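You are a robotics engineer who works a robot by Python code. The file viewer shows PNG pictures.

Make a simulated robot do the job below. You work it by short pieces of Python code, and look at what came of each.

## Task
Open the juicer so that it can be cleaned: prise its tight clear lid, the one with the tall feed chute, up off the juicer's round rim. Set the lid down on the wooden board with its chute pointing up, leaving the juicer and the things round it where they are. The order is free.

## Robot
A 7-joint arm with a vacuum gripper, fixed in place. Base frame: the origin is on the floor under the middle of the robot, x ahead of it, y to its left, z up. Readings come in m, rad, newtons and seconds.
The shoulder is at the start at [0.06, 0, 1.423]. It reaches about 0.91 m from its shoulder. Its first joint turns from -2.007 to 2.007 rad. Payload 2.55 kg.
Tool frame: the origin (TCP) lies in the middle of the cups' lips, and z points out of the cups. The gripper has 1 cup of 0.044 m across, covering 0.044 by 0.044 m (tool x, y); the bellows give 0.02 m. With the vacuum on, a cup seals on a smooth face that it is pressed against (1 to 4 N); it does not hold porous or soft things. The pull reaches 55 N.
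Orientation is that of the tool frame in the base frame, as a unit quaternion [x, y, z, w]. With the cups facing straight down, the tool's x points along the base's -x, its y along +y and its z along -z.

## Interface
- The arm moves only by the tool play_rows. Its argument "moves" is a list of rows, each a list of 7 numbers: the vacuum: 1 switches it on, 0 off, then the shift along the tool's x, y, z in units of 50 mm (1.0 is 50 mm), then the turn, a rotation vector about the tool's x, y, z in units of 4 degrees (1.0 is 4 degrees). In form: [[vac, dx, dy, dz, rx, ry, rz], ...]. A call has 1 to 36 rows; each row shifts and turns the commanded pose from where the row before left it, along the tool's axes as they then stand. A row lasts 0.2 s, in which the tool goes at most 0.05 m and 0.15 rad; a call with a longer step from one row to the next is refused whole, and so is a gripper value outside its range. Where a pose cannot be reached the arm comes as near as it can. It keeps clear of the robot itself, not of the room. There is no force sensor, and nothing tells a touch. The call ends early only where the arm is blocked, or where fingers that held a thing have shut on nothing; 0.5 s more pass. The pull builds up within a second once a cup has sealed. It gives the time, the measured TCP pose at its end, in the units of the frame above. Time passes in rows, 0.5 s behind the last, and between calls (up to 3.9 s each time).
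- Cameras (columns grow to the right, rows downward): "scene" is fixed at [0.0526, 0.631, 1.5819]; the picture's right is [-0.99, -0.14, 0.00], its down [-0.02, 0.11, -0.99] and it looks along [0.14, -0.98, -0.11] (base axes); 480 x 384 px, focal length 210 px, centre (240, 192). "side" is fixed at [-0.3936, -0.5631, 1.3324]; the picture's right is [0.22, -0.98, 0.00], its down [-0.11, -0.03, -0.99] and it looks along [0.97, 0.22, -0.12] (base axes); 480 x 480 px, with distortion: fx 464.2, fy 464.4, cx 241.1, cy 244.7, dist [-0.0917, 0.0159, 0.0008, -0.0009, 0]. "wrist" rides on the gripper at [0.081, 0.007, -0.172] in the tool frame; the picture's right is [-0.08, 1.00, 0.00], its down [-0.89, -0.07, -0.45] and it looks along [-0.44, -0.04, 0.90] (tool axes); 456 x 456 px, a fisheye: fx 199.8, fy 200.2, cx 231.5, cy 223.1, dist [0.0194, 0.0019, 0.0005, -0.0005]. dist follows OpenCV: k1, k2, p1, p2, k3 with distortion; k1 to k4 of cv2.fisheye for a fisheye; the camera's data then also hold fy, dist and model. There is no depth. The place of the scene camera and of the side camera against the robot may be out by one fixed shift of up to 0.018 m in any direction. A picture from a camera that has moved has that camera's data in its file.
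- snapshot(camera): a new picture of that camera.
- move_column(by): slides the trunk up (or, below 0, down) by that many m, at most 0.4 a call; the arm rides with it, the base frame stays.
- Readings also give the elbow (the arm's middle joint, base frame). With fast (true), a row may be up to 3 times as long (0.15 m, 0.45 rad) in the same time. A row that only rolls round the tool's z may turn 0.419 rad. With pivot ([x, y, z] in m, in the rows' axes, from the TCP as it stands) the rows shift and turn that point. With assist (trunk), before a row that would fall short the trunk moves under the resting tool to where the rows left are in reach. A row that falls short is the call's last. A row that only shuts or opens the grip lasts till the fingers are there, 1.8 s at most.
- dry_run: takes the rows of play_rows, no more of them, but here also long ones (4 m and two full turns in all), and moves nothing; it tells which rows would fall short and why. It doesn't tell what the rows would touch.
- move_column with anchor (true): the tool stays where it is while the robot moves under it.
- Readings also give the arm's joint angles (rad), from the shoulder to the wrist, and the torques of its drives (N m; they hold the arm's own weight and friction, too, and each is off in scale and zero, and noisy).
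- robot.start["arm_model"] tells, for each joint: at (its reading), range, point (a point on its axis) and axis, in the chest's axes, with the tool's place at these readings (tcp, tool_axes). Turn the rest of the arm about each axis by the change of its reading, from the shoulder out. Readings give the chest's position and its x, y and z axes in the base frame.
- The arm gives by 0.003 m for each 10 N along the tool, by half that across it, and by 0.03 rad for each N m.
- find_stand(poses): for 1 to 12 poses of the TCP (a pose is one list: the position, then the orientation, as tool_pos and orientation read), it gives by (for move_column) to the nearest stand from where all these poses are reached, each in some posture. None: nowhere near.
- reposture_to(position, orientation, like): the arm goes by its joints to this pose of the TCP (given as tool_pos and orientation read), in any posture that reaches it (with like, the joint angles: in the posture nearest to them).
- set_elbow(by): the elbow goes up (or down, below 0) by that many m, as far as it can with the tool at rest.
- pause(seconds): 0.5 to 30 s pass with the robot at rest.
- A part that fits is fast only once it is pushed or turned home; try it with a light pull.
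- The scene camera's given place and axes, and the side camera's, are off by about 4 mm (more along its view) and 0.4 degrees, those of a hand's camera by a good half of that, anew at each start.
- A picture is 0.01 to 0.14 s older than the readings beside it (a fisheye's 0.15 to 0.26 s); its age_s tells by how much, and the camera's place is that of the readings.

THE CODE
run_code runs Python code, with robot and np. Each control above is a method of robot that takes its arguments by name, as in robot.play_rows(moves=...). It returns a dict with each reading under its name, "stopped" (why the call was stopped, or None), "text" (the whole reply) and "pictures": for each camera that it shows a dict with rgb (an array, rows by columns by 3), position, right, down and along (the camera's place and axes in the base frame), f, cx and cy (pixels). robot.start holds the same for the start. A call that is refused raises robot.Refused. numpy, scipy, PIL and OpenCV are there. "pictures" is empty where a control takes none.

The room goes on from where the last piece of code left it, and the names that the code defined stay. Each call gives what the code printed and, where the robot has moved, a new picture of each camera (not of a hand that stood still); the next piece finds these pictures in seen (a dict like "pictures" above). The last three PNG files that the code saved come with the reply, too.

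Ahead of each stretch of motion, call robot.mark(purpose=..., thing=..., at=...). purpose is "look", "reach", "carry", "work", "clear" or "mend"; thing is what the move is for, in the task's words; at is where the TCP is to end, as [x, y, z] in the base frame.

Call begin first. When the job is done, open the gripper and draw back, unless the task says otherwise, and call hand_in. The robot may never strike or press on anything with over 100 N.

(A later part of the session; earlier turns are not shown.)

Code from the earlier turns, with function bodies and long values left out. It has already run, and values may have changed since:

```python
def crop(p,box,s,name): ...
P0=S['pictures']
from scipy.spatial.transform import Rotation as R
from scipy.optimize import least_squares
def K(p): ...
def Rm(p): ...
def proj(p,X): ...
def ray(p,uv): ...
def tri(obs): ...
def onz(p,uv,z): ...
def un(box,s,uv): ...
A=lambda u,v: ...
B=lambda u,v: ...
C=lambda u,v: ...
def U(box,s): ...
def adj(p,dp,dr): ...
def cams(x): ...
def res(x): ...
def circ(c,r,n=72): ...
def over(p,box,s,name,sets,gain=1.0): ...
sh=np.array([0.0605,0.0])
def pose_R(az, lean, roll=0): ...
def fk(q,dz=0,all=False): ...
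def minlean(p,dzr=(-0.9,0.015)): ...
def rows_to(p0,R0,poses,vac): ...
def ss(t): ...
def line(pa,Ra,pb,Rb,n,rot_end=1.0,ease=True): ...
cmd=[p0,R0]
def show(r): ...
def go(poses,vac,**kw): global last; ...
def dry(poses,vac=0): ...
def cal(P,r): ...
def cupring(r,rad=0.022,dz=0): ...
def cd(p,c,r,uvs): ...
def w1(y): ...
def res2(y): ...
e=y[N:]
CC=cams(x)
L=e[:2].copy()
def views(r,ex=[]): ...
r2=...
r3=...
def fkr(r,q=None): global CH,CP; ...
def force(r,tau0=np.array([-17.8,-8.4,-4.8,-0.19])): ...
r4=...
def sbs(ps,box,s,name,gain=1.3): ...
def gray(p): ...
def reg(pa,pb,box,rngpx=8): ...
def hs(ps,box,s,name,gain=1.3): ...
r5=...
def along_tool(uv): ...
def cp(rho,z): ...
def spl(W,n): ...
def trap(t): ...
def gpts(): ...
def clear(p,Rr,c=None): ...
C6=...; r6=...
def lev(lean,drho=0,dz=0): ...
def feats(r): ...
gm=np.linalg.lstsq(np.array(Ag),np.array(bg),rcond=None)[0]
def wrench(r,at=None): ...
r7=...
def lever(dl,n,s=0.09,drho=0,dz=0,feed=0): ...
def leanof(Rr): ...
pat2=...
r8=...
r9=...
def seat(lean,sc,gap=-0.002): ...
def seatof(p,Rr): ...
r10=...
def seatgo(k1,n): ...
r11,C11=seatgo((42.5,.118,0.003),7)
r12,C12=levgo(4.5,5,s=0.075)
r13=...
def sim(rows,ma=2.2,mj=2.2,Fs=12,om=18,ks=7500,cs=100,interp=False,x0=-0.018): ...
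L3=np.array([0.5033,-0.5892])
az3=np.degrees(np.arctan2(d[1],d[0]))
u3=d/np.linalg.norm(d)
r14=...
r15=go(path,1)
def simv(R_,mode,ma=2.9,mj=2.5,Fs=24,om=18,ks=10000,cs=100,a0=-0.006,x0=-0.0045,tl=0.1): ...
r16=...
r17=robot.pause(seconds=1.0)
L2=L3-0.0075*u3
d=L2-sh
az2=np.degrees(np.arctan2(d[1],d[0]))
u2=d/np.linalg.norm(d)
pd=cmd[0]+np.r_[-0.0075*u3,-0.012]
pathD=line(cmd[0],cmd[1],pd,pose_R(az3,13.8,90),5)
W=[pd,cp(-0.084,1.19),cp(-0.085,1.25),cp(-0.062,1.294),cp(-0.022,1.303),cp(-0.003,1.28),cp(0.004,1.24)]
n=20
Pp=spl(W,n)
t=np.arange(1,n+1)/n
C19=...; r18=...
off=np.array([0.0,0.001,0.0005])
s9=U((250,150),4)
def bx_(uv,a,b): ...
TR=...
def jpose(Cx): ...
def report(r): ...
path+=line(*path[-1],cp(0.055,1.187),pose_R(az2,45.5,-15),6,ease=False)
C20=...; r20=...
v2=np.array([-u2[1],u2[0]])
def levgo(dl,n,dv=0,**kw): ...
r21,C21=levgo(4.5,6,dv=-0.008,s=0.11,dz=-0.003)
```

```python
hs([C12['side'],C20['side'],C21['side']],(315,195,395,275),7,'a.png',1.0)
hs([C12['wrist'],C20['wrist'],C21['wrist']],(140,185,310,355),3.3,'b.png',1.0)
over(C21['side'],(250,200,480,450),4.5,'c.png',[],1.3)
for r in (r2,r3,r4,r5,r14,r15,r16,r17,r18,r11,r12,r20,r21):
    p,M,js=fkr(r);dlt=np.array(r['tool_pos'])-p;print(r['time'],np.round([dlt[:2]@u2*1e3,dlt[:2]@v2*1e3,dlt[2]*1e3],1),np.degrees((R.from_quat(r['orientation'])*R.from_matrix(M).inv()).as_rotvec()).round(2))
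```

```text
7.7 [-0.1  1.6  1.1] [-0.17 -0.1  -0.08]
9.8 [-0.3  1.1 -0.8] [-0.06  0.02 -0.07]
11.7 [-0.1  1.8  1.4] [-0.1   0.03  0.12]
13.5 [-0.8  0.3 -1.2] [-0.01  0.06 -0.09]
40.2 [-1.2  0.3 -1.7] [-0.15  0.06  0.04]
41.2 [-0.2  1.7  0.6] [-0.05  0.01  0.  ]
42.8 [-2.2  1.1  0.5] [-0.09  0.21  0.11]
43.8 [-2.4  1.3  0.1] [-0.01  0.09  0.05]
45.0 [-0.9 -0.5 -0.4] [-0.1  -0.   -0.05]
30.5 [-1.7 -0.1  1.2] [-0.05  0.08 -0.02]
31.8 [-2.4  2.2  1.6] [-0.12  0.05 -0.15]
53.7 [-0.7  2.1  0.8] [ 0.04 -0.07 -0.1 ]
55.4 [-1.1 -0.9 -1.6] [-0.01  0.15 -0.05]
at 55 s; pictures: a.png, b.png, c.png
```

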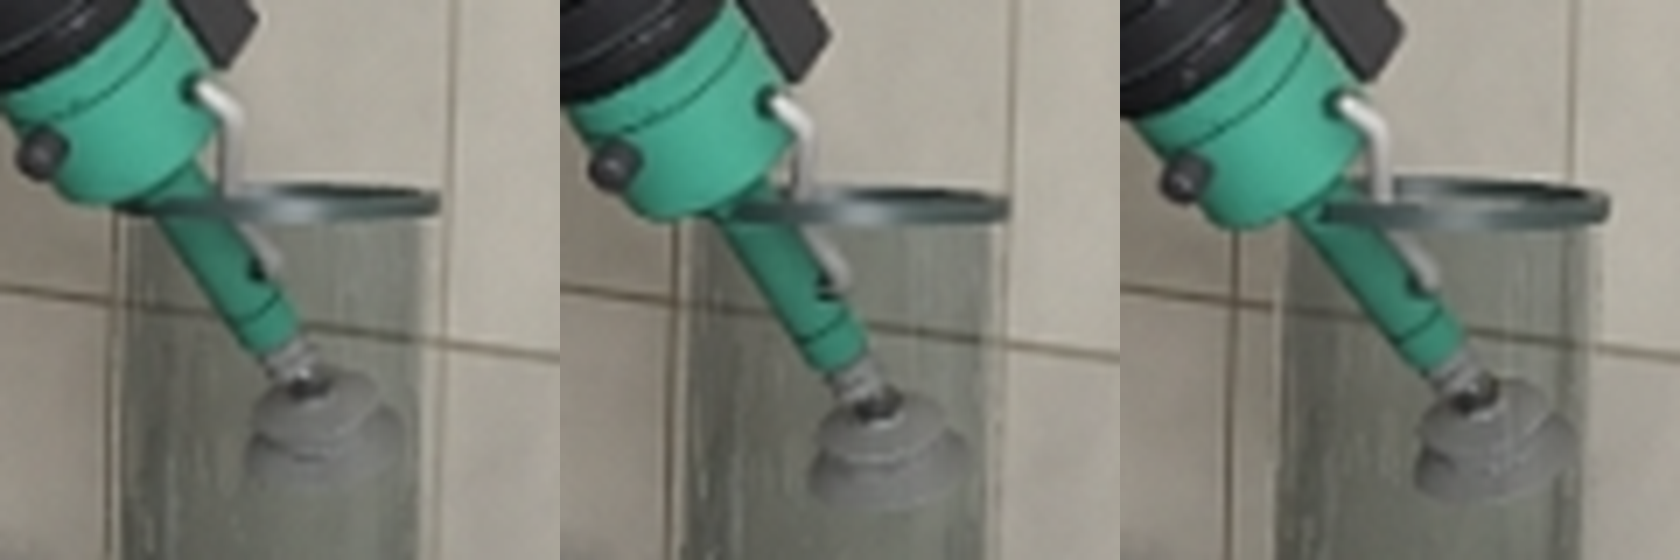

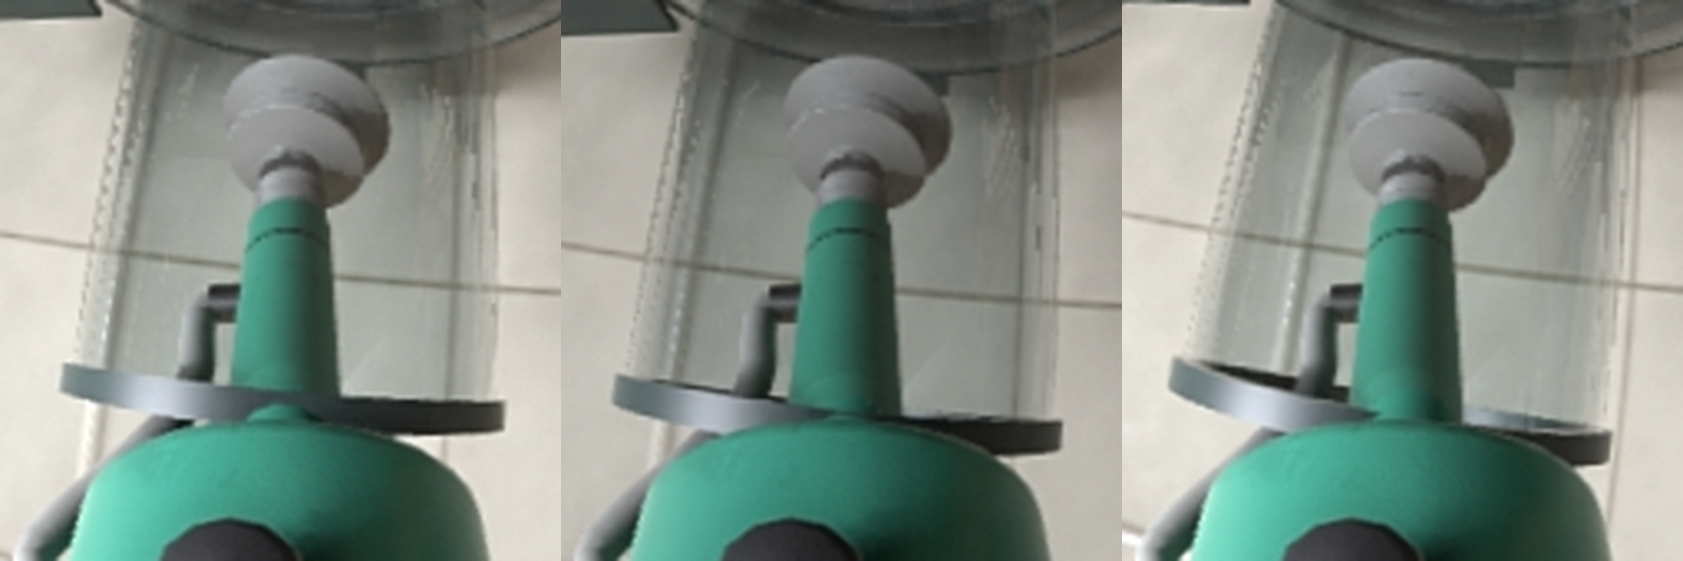

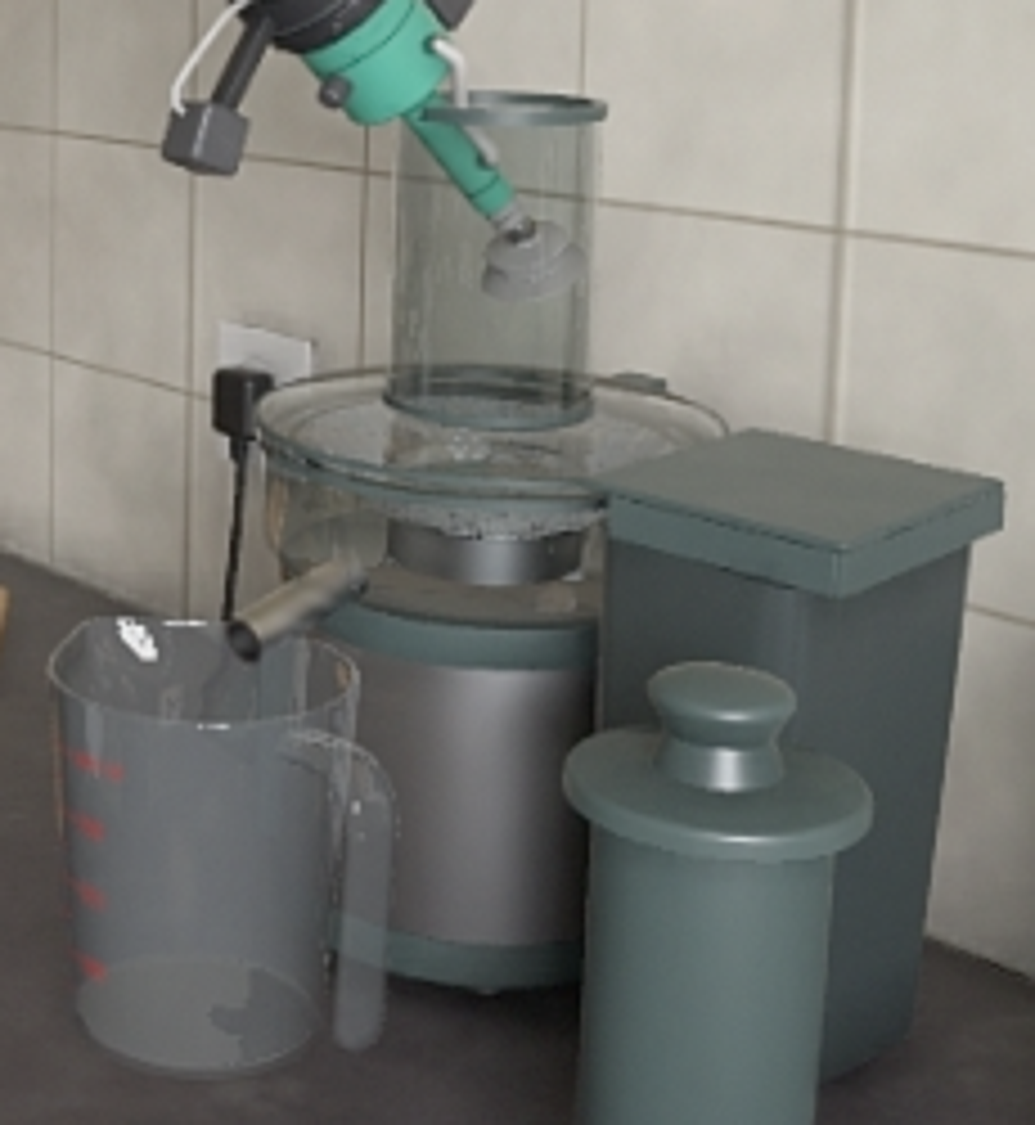

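```python
logs=[(r7,[-0.0012,-0.0027,-0.0011],[0.2883,0.3482,-0.1429]),(r8,[-0.0025,-0.0006,-0.0023],[1.0839,0.6179,-0.6833]),(r9,[-0.0044,0.0031,-0.0041],[1.5962,0.9128,-0.082]),(r10,[-0.0027,0.0019,-0.0016],[0.5867,0.1689,0.0792]),(r11,[-0.0082,0.0068,-0.0078],[4.257,1.9815,0.6937]),(r12,[-0.005,0.0112,-0.0069],[5.1828,2.5098,0.6333]),(r20,[-0.0089,0.0101,-0.0071],[4.9126,2.474,1.9105]),(r21,[-0.0175,0.005,-0.0059],[4.7653,4.355,-1.3742]),
(r2,[0.0002,-0.0031,0.0071],[-0.5237,-0.2899,-0.2381]),(r3,[-0.002,-0.001,-0.0158],[0.6412,0.5904,-0.2389]),(r4,[-0.0048,0.0032,-0.0233],[1.6542,1.4994,0.0739]),(r5,[-0.0042,-0.0012,0.0006],[-0.0648,0.1317,-0.026]),(r14,[-0.0031,0.0007,0.0152],[0.1793,0.1796,-0.0603]),(r15,[-0.0023,0.0015,0.0196],[0.1793,0.1796,-0.0603]),(r16,[-0.003,0.0025,-0.0121],[1.1342,1.3001,-0.3937]),(r18,[-0.0056,0.0015,0.0027],[0.1694,0.2527,-0.4332]),(r6,[0.0003,-0.0027,-0.001],[-0.0604,-0.0348,-0.0178]),(r13,[-0.0013,-0.0037,-0.0012],[0.2319,-0.1569,-0.2654])]
def dtau(r):
    f_=feats(r);t0=np.zeros(7);t0[[1,2,3,5]]=[np.r_[f_*(np.arange(4)>=j),np.eye(4)[j]]@gm for j in range(4)];return np.array(r['joint torques'])-t0
for r,ep,er in logs:
    p,M,js=fkr(r);pc=p-ep;Rc=R.from_rotvec(-np.radians(er))*R.from_matrix(M);q=np.array(r['joint angles'])
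    def f(dq):
        pp,MM=fk(q+dq);return np.r_[(pp-pc)*1e3,(R.from_matrix(MM)*Rc.inv()).as_rotvec()*300,dq*1.0]
    dq=least_squares(f,np.zeros(7)).x
    print(r['time'],'e',(dq*1e3).round(0),'tau',dtau(r).round(1))
```

```text
23.2 e [ -2.  -9.   6.  15.   6. -17.  -4.] tau [-0.2 -0.4 -0.7 -0.9  0.  -0.3  0. ]
24.5 e [  1. -17.  10.  24.  21. -37. -31.] tau [-0.8 -2.  -1.8 -2.3  0.  -1.1 -0.2]
25.7 e [ -3.  -1.   4.   3. -23. -37.  21.] tau [ 0.6 -2.9 -3.2 -4.3 -0.3 -1.8 -0. ]
28.6 e [-1.  1. -0. -2. -8. -8.  8.] tau [-0.5 -1.9 -2.3 -3.   0.2 -1.2  0. ]
30.5 e [  -9.  -26.   21.   40.  -61. -115.   62.] tau [-3.  -4.8 -5.  -6.2  0.5 -3.1  0. ]
31.8 e [  -2.  -19.   27.   40.  -56. -146.   49.] tau [-2.4 -4.7 -4.4 -5.9  0.6 -3.3 -0.1]
53.7 e [  -9.  -26.   32.   37. -109. -140.  124.] tau [-3.7 -4.9 -5.4 -7.2  1.4 -3.7  0.4]
55.4 e [ -14.  -20.   51.   13.  129. -154. -128.] tau [ 5.5 -3.  -3.2 -4.2 -0.8 -3.  -0.2]
7.7 e [  1. -41.  17.  69.   4. -38.  -7.] tau [-0.1 25.7 15.2 12.9  0.1  6.9  0. ]
9.8 e [ -1. -47.   1.  44.   4. -12.  -5.] tau [ 0.1 11.6  7.2  6.6 -0.   1.3  0.1]
11.7 e [  0. -58.  -1.  50.   5. -28.  -1.] tau [-0.4  7.3  4.5  4.   0.4  0.3  0.1]
13.5 e [ -2. -34.  10.  46.   5. -26.  -1.] tau [-1.6 15.9  9.2  6.6  1.1 -1.2  0. ]
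40.2 e [ -2. -47.  33.  75.   1. -73.  -0.] tau [ 1.9 32.9 19.6 16.  -1.1  0.1  0. ]
41.2 e [  0. -55.  42.  91.   2. -91.  -2.] tau [ 1.8 34.6 20.6 16.5 -1.1 -0.6  0. ]
42.8 e [  1. -41.   9.  38.  10. -34. -13.] tau [ 1.1 12.   7.2  5.6 -0.5 -0.  -0.1]
45.0 e [ -3. -25.  10.  29.   5. -24.  -6.] tau [ 0.1 18.4  9.9  6.9 -0.4 -1.4 -0.1]
19.5 e [-1. -3.  1.  5.  1. -0.  1.] tau [-0.2  0.1 -0.1 -0.1 -0.2  0.   0.1]
37.9 e [-5. -6.  1.  6. -5.  0.  3.] tau [-0.1 -0.2 -0.   0.1  0.  -0.1 -0. ]
at 55 s; pictures: none, as the robot has not moved
```

```python
r22,C22=levgo(2.0,6,dv=0.003,s=0.11,dz=-0.009)
```

```text
time: 57.1
tool_pos: [0.4983, -0.6308, 1.1878]
orientation: [0.316, 0.862, -0.229, 0.322]
joint angles: [0.976, 1.105, 0.024, 1.061, 0.054, 0.14, -0.319]
joint torques: [11.9, 4.58, 4.77, 5.9, -0.88, 1.2, -0.08]
elbow: [0.2256, -0.2469, 1.5298]
joints allow a turn about the tool's z of: [4.712, -2.618]
trunk travel left (down, up): [-0.975, 0.015]
chest position: [0.0031, 0.0086, 1.4237]
chest axes: [[1.0, 0.001, -0.0018], [-0.001, 1.0, -0.0062], [0.0018, 0.0062, 1.0]]
err [-0.0345  0.005   0.0029] [ 4.2821  3.3437 -2.2886]
dtau [21.4348 12.8847 10.88    1.7027] up,out,moment [-33.1128  10.5186   0.8131] res [ 0.9854 -2.1845  1.3796 -0.1805]
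lean cmd/act 52.000000000000014 46.571782330283746 rho 0.037751695106341465 defl -0.025471938383438014 0.0034227432128384745
[46.5718  0.1095 -0.0147]
base shift out/left/up mm [ 16.1 -14.5   5.2] tilt out/left, yaw deg [-3.24 -1.87 -2.75] res [-0.8  1.  -0.6 -0.8 -0.1  0.4  1.2  0.5 -0.   0.   0.  -0.6  1.4 -0.3  0.6 -0.8]
jug [-3.73  1.1   0.99]
at 57 s; pictures: scene, wrist, side, a.png, c.png
```

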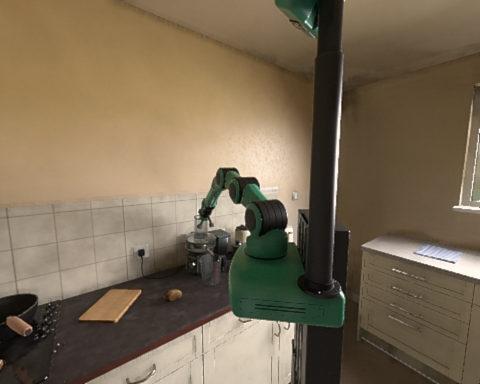

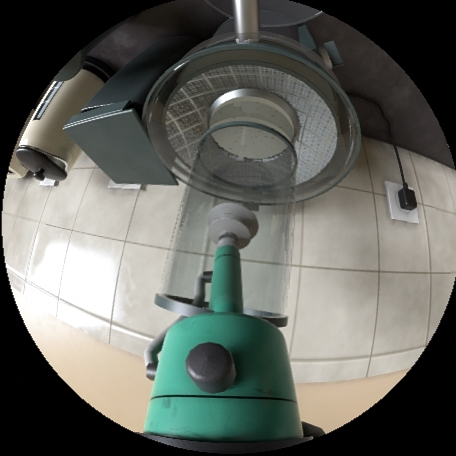

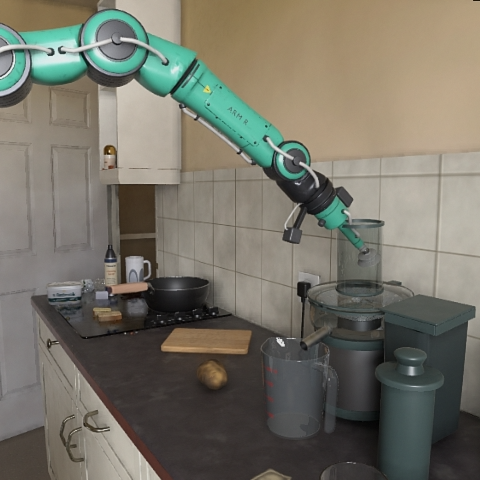

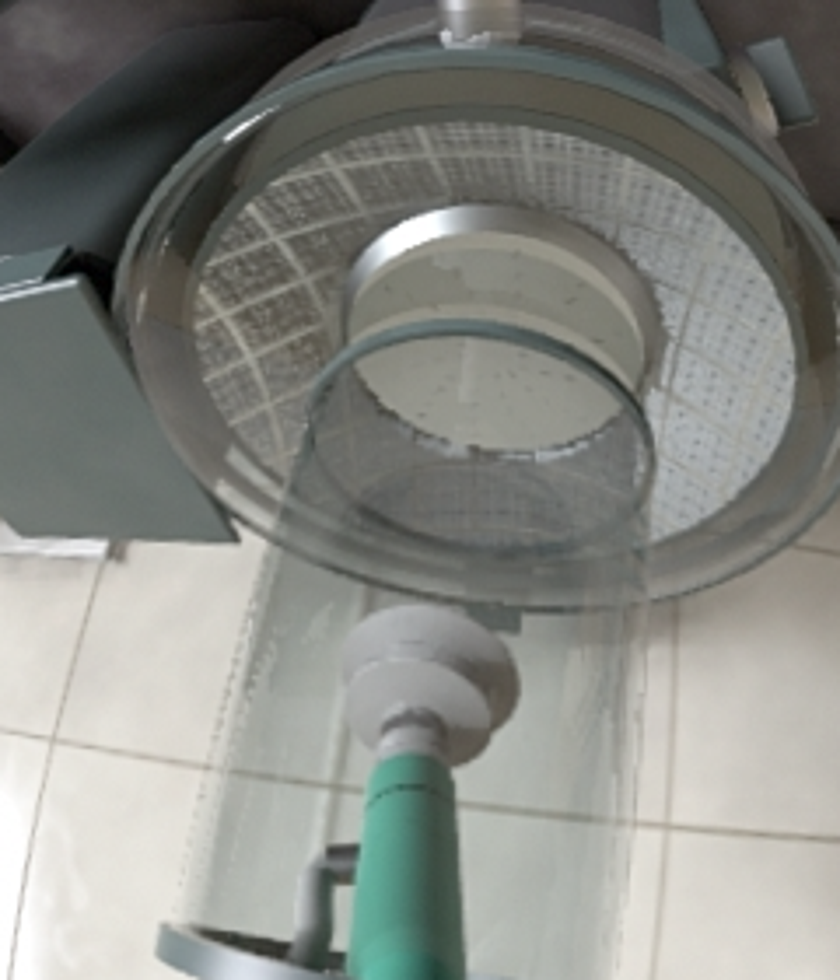

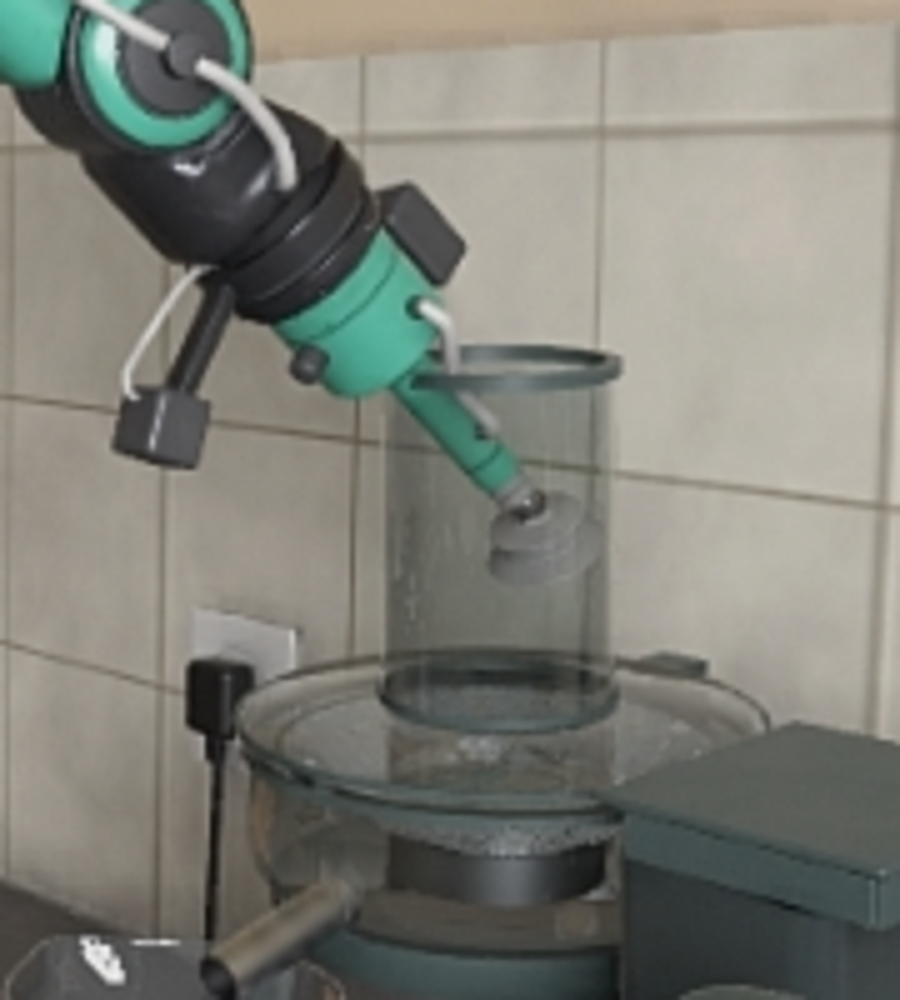

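```python
L2old=L2.copy()
L2=L2old+0.014*u2-0.008*v2
tgt=seat(32,.094,0.001)
L2=L2old
path=line(cmd[0],cmd[1],*tgt,10,ease=False)
if dry(path,0):
    robot.mark(purpose='mend',thing='juicer, set back on its feet',at=list(map(float,path[-1][0])))
    r23=go(path,0);C23=report(r23)
```

```text
every row is in reach
time: 60.4
tool_pos: [0.5128, -0.6173, 1.1938]
orientation: [0.314, 0.909, -0.152, 0.229]
joint angles: [0.942, 1.246, -0.04, 0.698, 0.019, 0.681, -0.288]
joint torques: [0.13, -17.05, -7.81, -4.7, 0.1, -0.2, -0.03]
elbow: [0.2429, -0.2502, 1.4948]
joints allow a turn about the tool's z of: [3.316, -2.618]
trunk travel left (down, up): [-0.975, 0.015]
chest position: [0.0013, -0.0011, 1.4233]
chest axes: [[1.0, -0.0001, -0.0009], [0.0001, 1.0, 0.0012], [0.0009, -0.0012, 1.0]]
err [-0.0004 -0.0027  0.0006] [ 0.234  -0.1429  0.0338]
dtau [0.5163 0.5205 0.4367 0.1619] up,out,moment [-0.5879 -1.4647  0.3284] res [-0.0055  0.0134 -0.0093  0.0014]
lean cmd/act 32.0 31.89977822136693 rho 0.03567094064491906 defl 0.001123634416586616 0.0010583526171022424
[31.8998  0.1011  0.0146]
base shift out/left/up mm [22.9 -9.3  1.3] tilt out/left, yaw deg [-1.13 -0.05 -2.01] res [-0.4  0.3 -0.9 -0.9  0.2  1.1  1.4  0.1  0.3 -0.1 -1.1  0.2  0.1 -1.3 -0.2 -0.2]
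jug [-3.72  1.1   0.99]
at 60 s; pictures: scene, wrist, side, a.png, c.png
```

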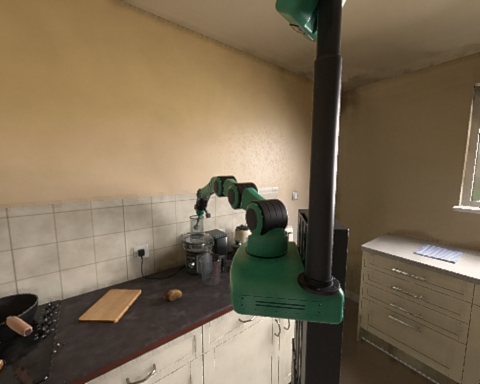

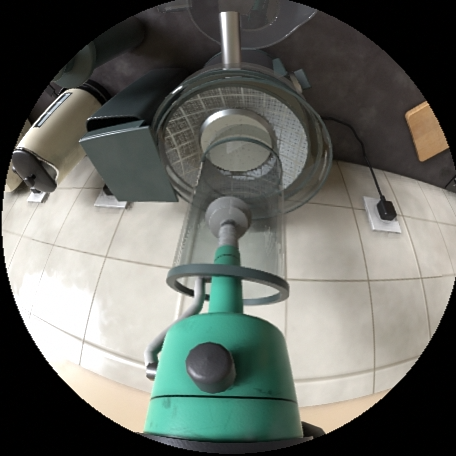

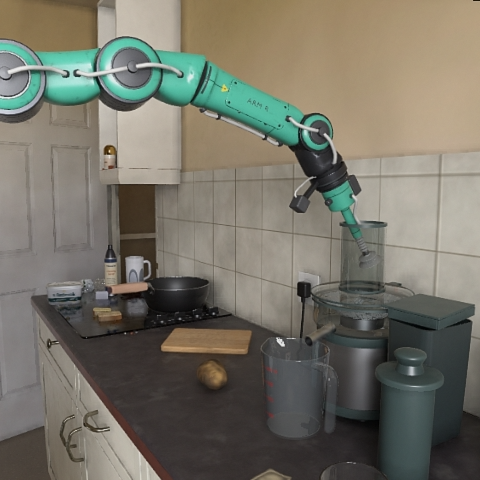

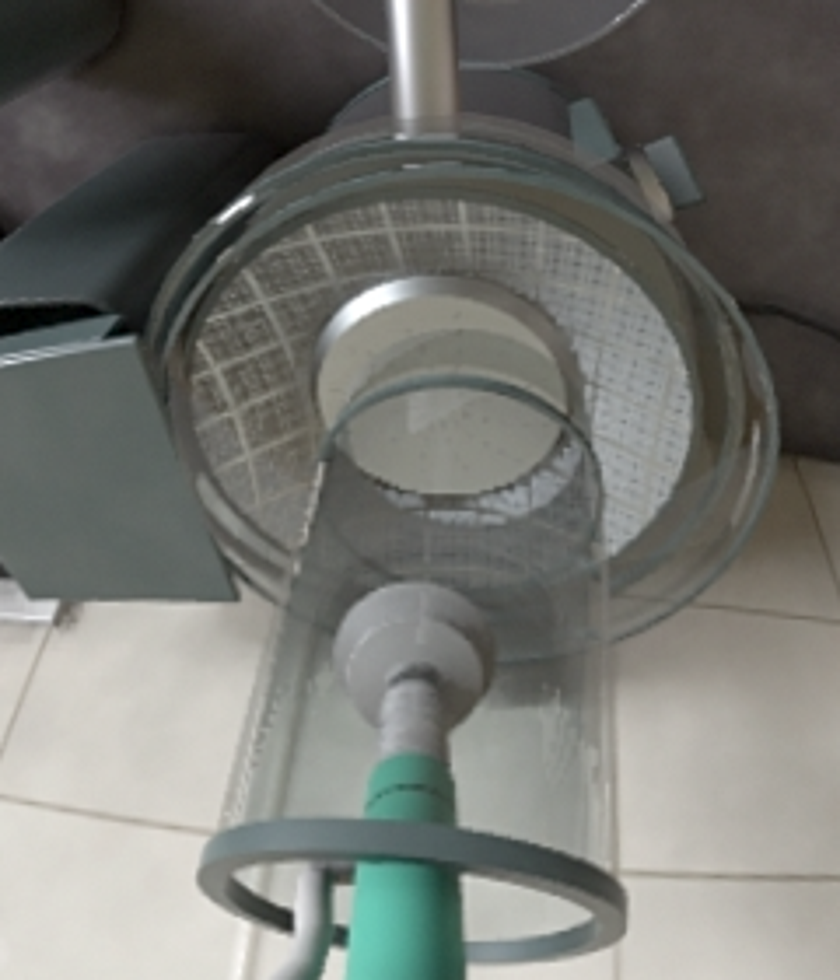

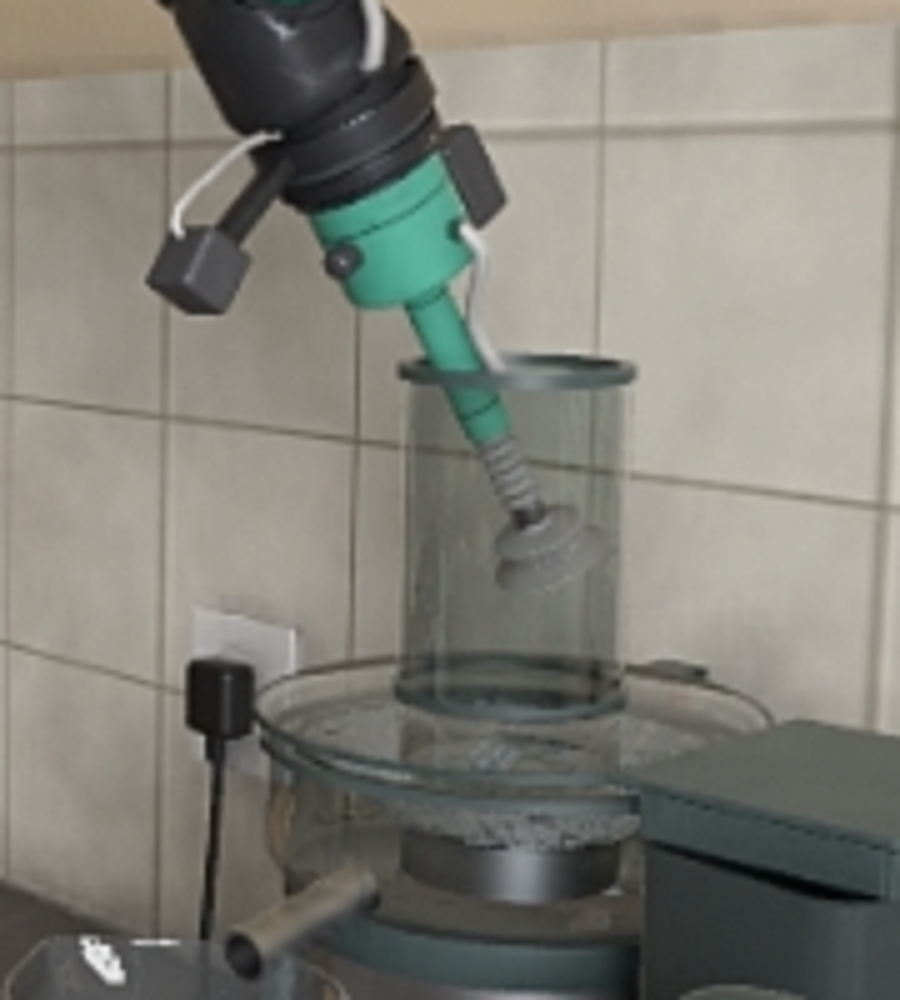

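```python
over(C23['side'],(300,210,430,340),8,'a.png',[],1.1)
over(C23['wrist'],(135,50,345,315),4.5,'b.png',[],1.3)
hs([P0['side'],C23['side']],(250,200,480,480),3.6,'c.png',1.4)
```

```text
at 60 s; pictures: a.png, b.png, c.png
```

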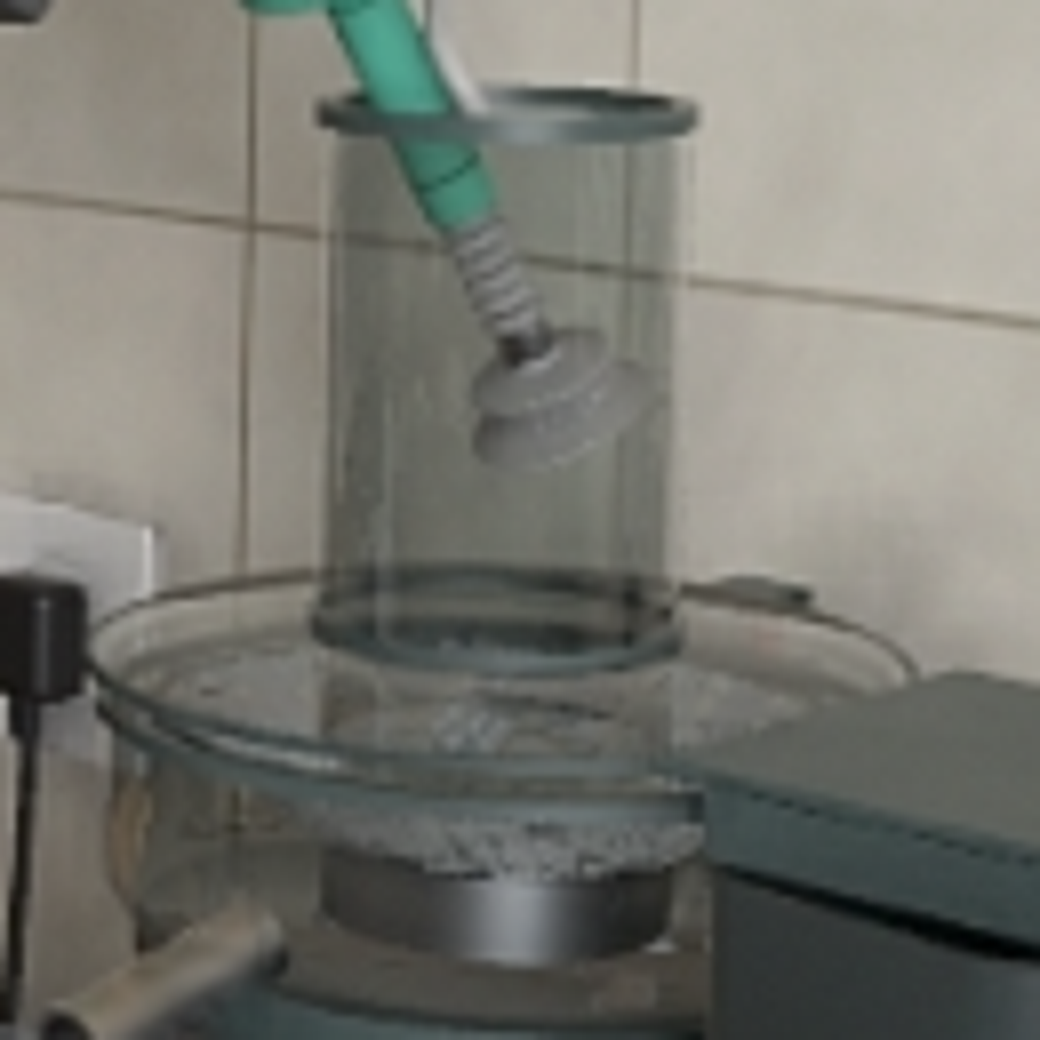

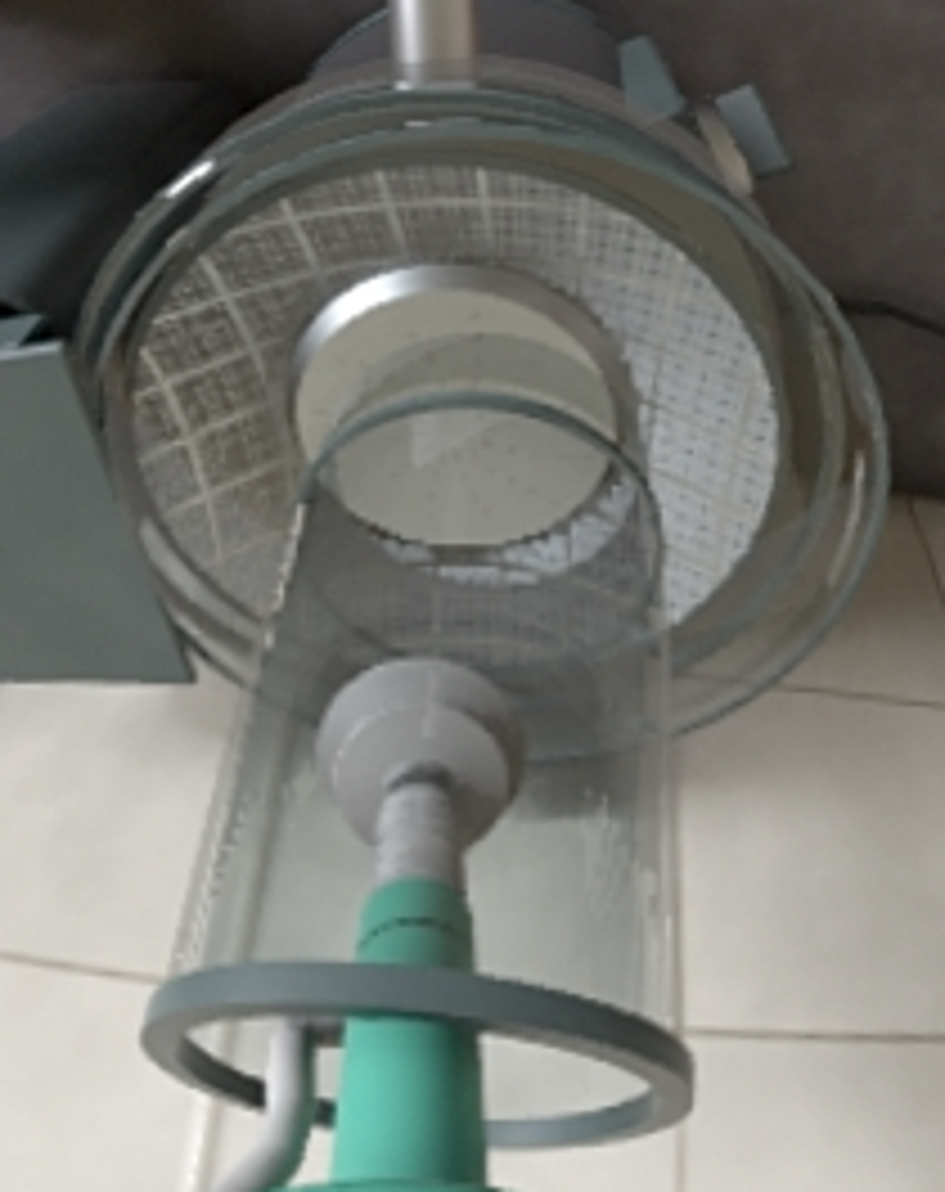

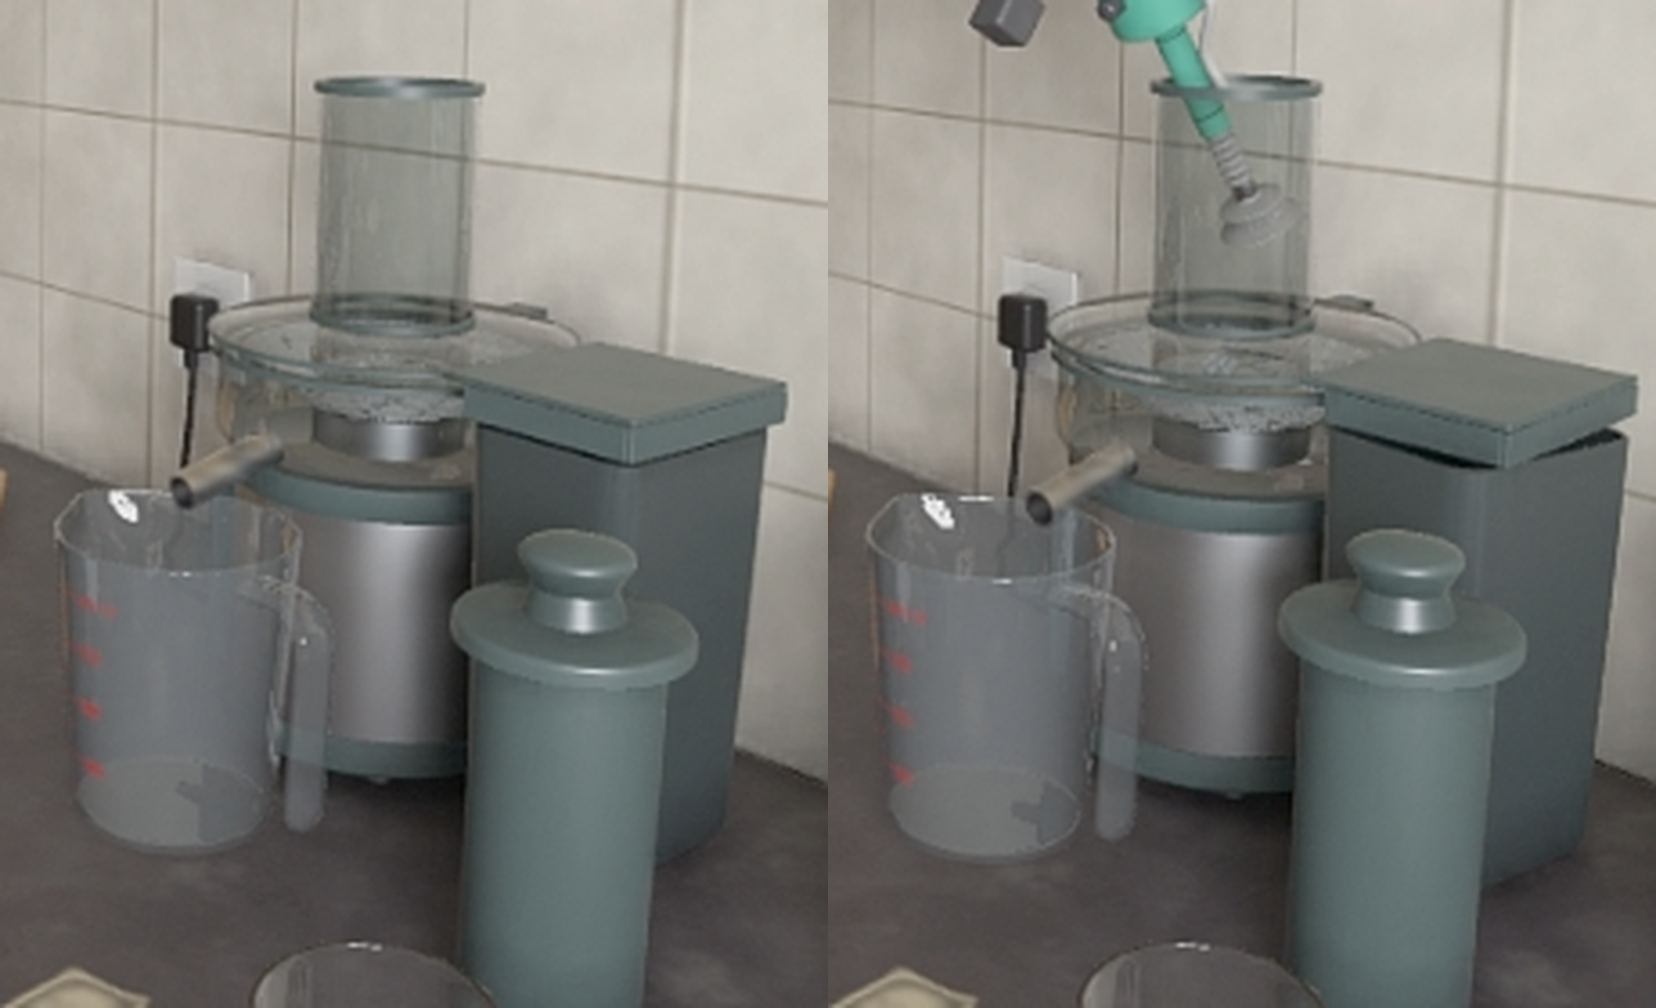

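```python
wz=U((135,50),4.5);sz=U((300,210),8)
def circ3(c,Rr,h,r,n=720): return np.array(c)+Rr.apply(circ([0,0,h],r,n))
def cd3(p,Q3,uvs):
    Q=proj(p,Q3);out=[];n=len(Q)
    for uv in uvs:
        i=np.argmin(np.linalg.norm(Q-uv,axis=1));t=Q[(i+1)%n]-Q[i-1];t/=np.linalg.norm(t);e_=uv-Q[i];out.append(t[0]*e_[1]-t[1]*e_[0])
    return np.array(out)
rimw=[wz(*p) for p in[(890,470),(872,560),(820,645),(740,710),(640,750),(870,360),(820,280),(420,122),(300,150),(200,220),(140,300)]]
topw=[wz(*p) for p in[(140,1045),(692,1095),(560,1148),(640,1138),(250,1113),(180,1085)]]
rims=[sz(*p) for p in[(85,660),(130,605),(220,577),(300,567),(700,588),(820,612),(900,650)]]
def fl(v):
    Rr=R.from_rotvec([v[3],v[4],0]);c=v[:3]
    return np.r_[cd3(C23['wrist'],circ3(c,Rr,0,e[3]),rimw),cd3(C23['wrist'],circ3(c,Rr,e[6]-e[2],e[7]),topw),cd3(C23['side'],circ3(c,Rr,0,e[3]),rims)*2,
      2*(proj(C23['side'],c+Rr.apply([0,0,e[6]-.003-e[2]]))[0]-sz(507,115)),2*(proj(C23['side'],c+Rr.apply([0,0,e[4]-e[2]]))[0]-sz(496,622))]
f=least_squares(fl,[0.51,-0.605,1.133,0,0],x_scale=0.01);lidp=f.x;print(lidp[:3],np.degrees(lidp[3:]),f.fun.round(1))
# body: bowl rim in wrist picture
bw=[wz(*p) for p in[(440,86),(300,112),(180,178),(110,255),(560,98),(838,470),(815,560),(760,630)]]
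f=least_squares(lambda v:cd(C23['wrist'],[v[0],v[1],1.128],0.098,bw),[0.5,-0.6],x_scale=0.01);J=f.x;print('body',J,J-L,f.fun.round(1))
sh_=U((250,200),3.6)
for n_,a,b in(('foot',(378,784),(1236-828,798)),('bin corner',(722,832),(1578-828,853)),('jug',(172,855),(985-828,861))):
    print(n_,onz(CC['side'],sh_(*b),0.908)-onz(CC['side'],sh_(*a),0.908))
Rl=R.from_rotvec([lidp[3],lidp[4],0])
print('hood corners now',tri([(C23['wrist'],wz(62,342)),(C23['side'],sz(630,765))]),tri([(C23['wrist'],wz(195,682)),(C23['side'],sz(955,674))]))
print('hood corners r19',tri([(C19['wrist'],un((90,0),4,(275,465))),(C19['side'],s9(485,622))]),tri([(C19['wrist'],un((90,0),4,(372,735))),(C19['side'],s9(640,582))]),L2old)
```

```text
[ 0.5108 -0.6032  1.1322] [-0.751  -2.5701] [-0.5 -1.  -1.1 -1.1 -1.2  0.2 -0.2  0.5  1.1 -0.7 -2.2 -0.7  0.3 -1.  -0.2  0.2  0.8 -0.9  1.   1.5  1.2 -0.5  0.6  0.4  0.1  0.4  0.2 -0.5]
body [ 0.4984 -0.6054] [-0.0156 -0.0081] [ 1.  -0.5 -1.5 -2.1  2.1 -2.3 -0.8 -0.7]
foot [-0.0123 -0.0149  0.    ]
bin corner [-0.0188 -0.0093  0.    ]
jug [-0.0069  0.0064  0.    ]
hood corners now (array([ 0.4056, -0.6291,  1.1355]), [array([ 0.8, -1.3]), array([ 0.7, -0.5])]) (array([ 0.4961, -0.7079,  1.1373]), [array([-0.1,  0.1]), array([-0. ,  0.1])])
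hood corners r19 (array([ 0.3948, -0.615 ,  1.1369]), [array([ 0.1, -0.2]), array([ 0.1, -0.1])]) (array([ 0.4874, -0.6899,  1.1362]), [array([-0.,  0.]), array([0., 0.])]) [ 0.4988 -0.5832]
at 60 s; pictures: none, as the robot has not moved
```

```python
Lc=lidp[:2].copy();L2=np.array([0.506,-0.602]);d=Lc-sh;az2=np.degrees(np.arctan2(d[1],d[0]));u2=d/np.linalg.norm(d);v2=np.array([-u2[1],u2[0]]);print(az2,np.linalg.norm(d))
off=np.array([0.0005,0.0025,0.0007])
ang=np.radians(10);gdir=-u2*np.cos(ang)-v2*np.sin(ang)   # a little toward the hood
gl=np.r_[Lc+0.0725*gdir+0.0045*u2,1.1355]
Rg=pose_R(az2,14.8,90);z=Rg.as_matrix()[:,2];pre=gl+off-0.04*z
W=[cmd[0],cp(0.008,1.222),cp(0.001,1.252),cp(-0.004,1.28),cp(-0.022,1.303),cp(-0.063,1.295),cp(-0.085,1.25)+np.r_[-0.006*v2,0],pre]
n=22;Pp=spl(W,n);t=np.arange(1,n+1)/n
path=[(p,pose_R(az2,32+(14.8-32)*trap((tt-0.4)/0.6),-15+105*trap((tt-0.22)/0.7))) for p,tt in zip(Pp,t)]
rw=np.array(rows_to(cmd[0],cmd[1],path,0));print(np.linalg.norm(rw[:,1:4],axis=1).max(),np.linalg.norm(rw[:,4:],axis=1).max()*4)
print(np.array([clear(*q) for q in path]))
if dry(path+[(gl+off+0.006*z,Rg)],0):
    robot.mark(purpose='reach',thing='loosened clear lid',at=list(map(float,gl)))
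    r24=go(path,0);C24=views(r24)
    setl=[circ3(lidp[:3],Rl,e[6]-e[2],e[7],72),circ3(lidp[:3],Rl,e[4]-e[2],e[5],72),circ3(lidp[:3],Rl,0,e[3],72),circ(np.r_[Lc+0.0725*gdir,1.1355],0.022,24)]
    over(C24['wrist'],(185,95,415,320),5,'a.png',setl,1.3)
    over(C24['side'],(290,200,430,340),7,'c.png',setl,1.1)
```

```text
-53.26192476061317 0.7527384682925644
0.3737138083711789 7.788166238631792
[0.     0.0003 0.0026 0.0059 0.0114 0.0154 0.0144 0.0141 0.0184 0.0262 0.0327 0.0342 0.0259 0.0193 0.0208 0.0252 0.0237 0.0216 0.0187 0.0162 0.0141
 0.0124]
every row is in reach
time: 65.2
tool_pos: [0.4542, -0.5475, 1.1745]
orientation: [0.941, 0.311, 0.041, 0.123]
joint angles: [0.951, 1.107, 0.012, 0.853, 0.007, 0.909, 1.55]
joint torques: [0.19, -17.05, -8.03, -4.82, 0.04, -0.23, -0.03]
elbow: [0.2337, -0.2406, 1.5306]
joints allow a turn about the tool's z of: [1.396, -4.538]
trunk travel left (down, up): [-0.975, 0.015]
chest position: [0.0013, -0.001, 1.4233]
chest axes: [[1.0, 0.0, -0.0009], [0.0, 1.0, 0.0012], [0.0009, -0.0012, 1.0]]
err [-0.0008 -0.001  -0.0004] [-0.063  -0.0938 -0.1558]
at 65 s; pictures: scene, wrist, side, a.png, c.png
```

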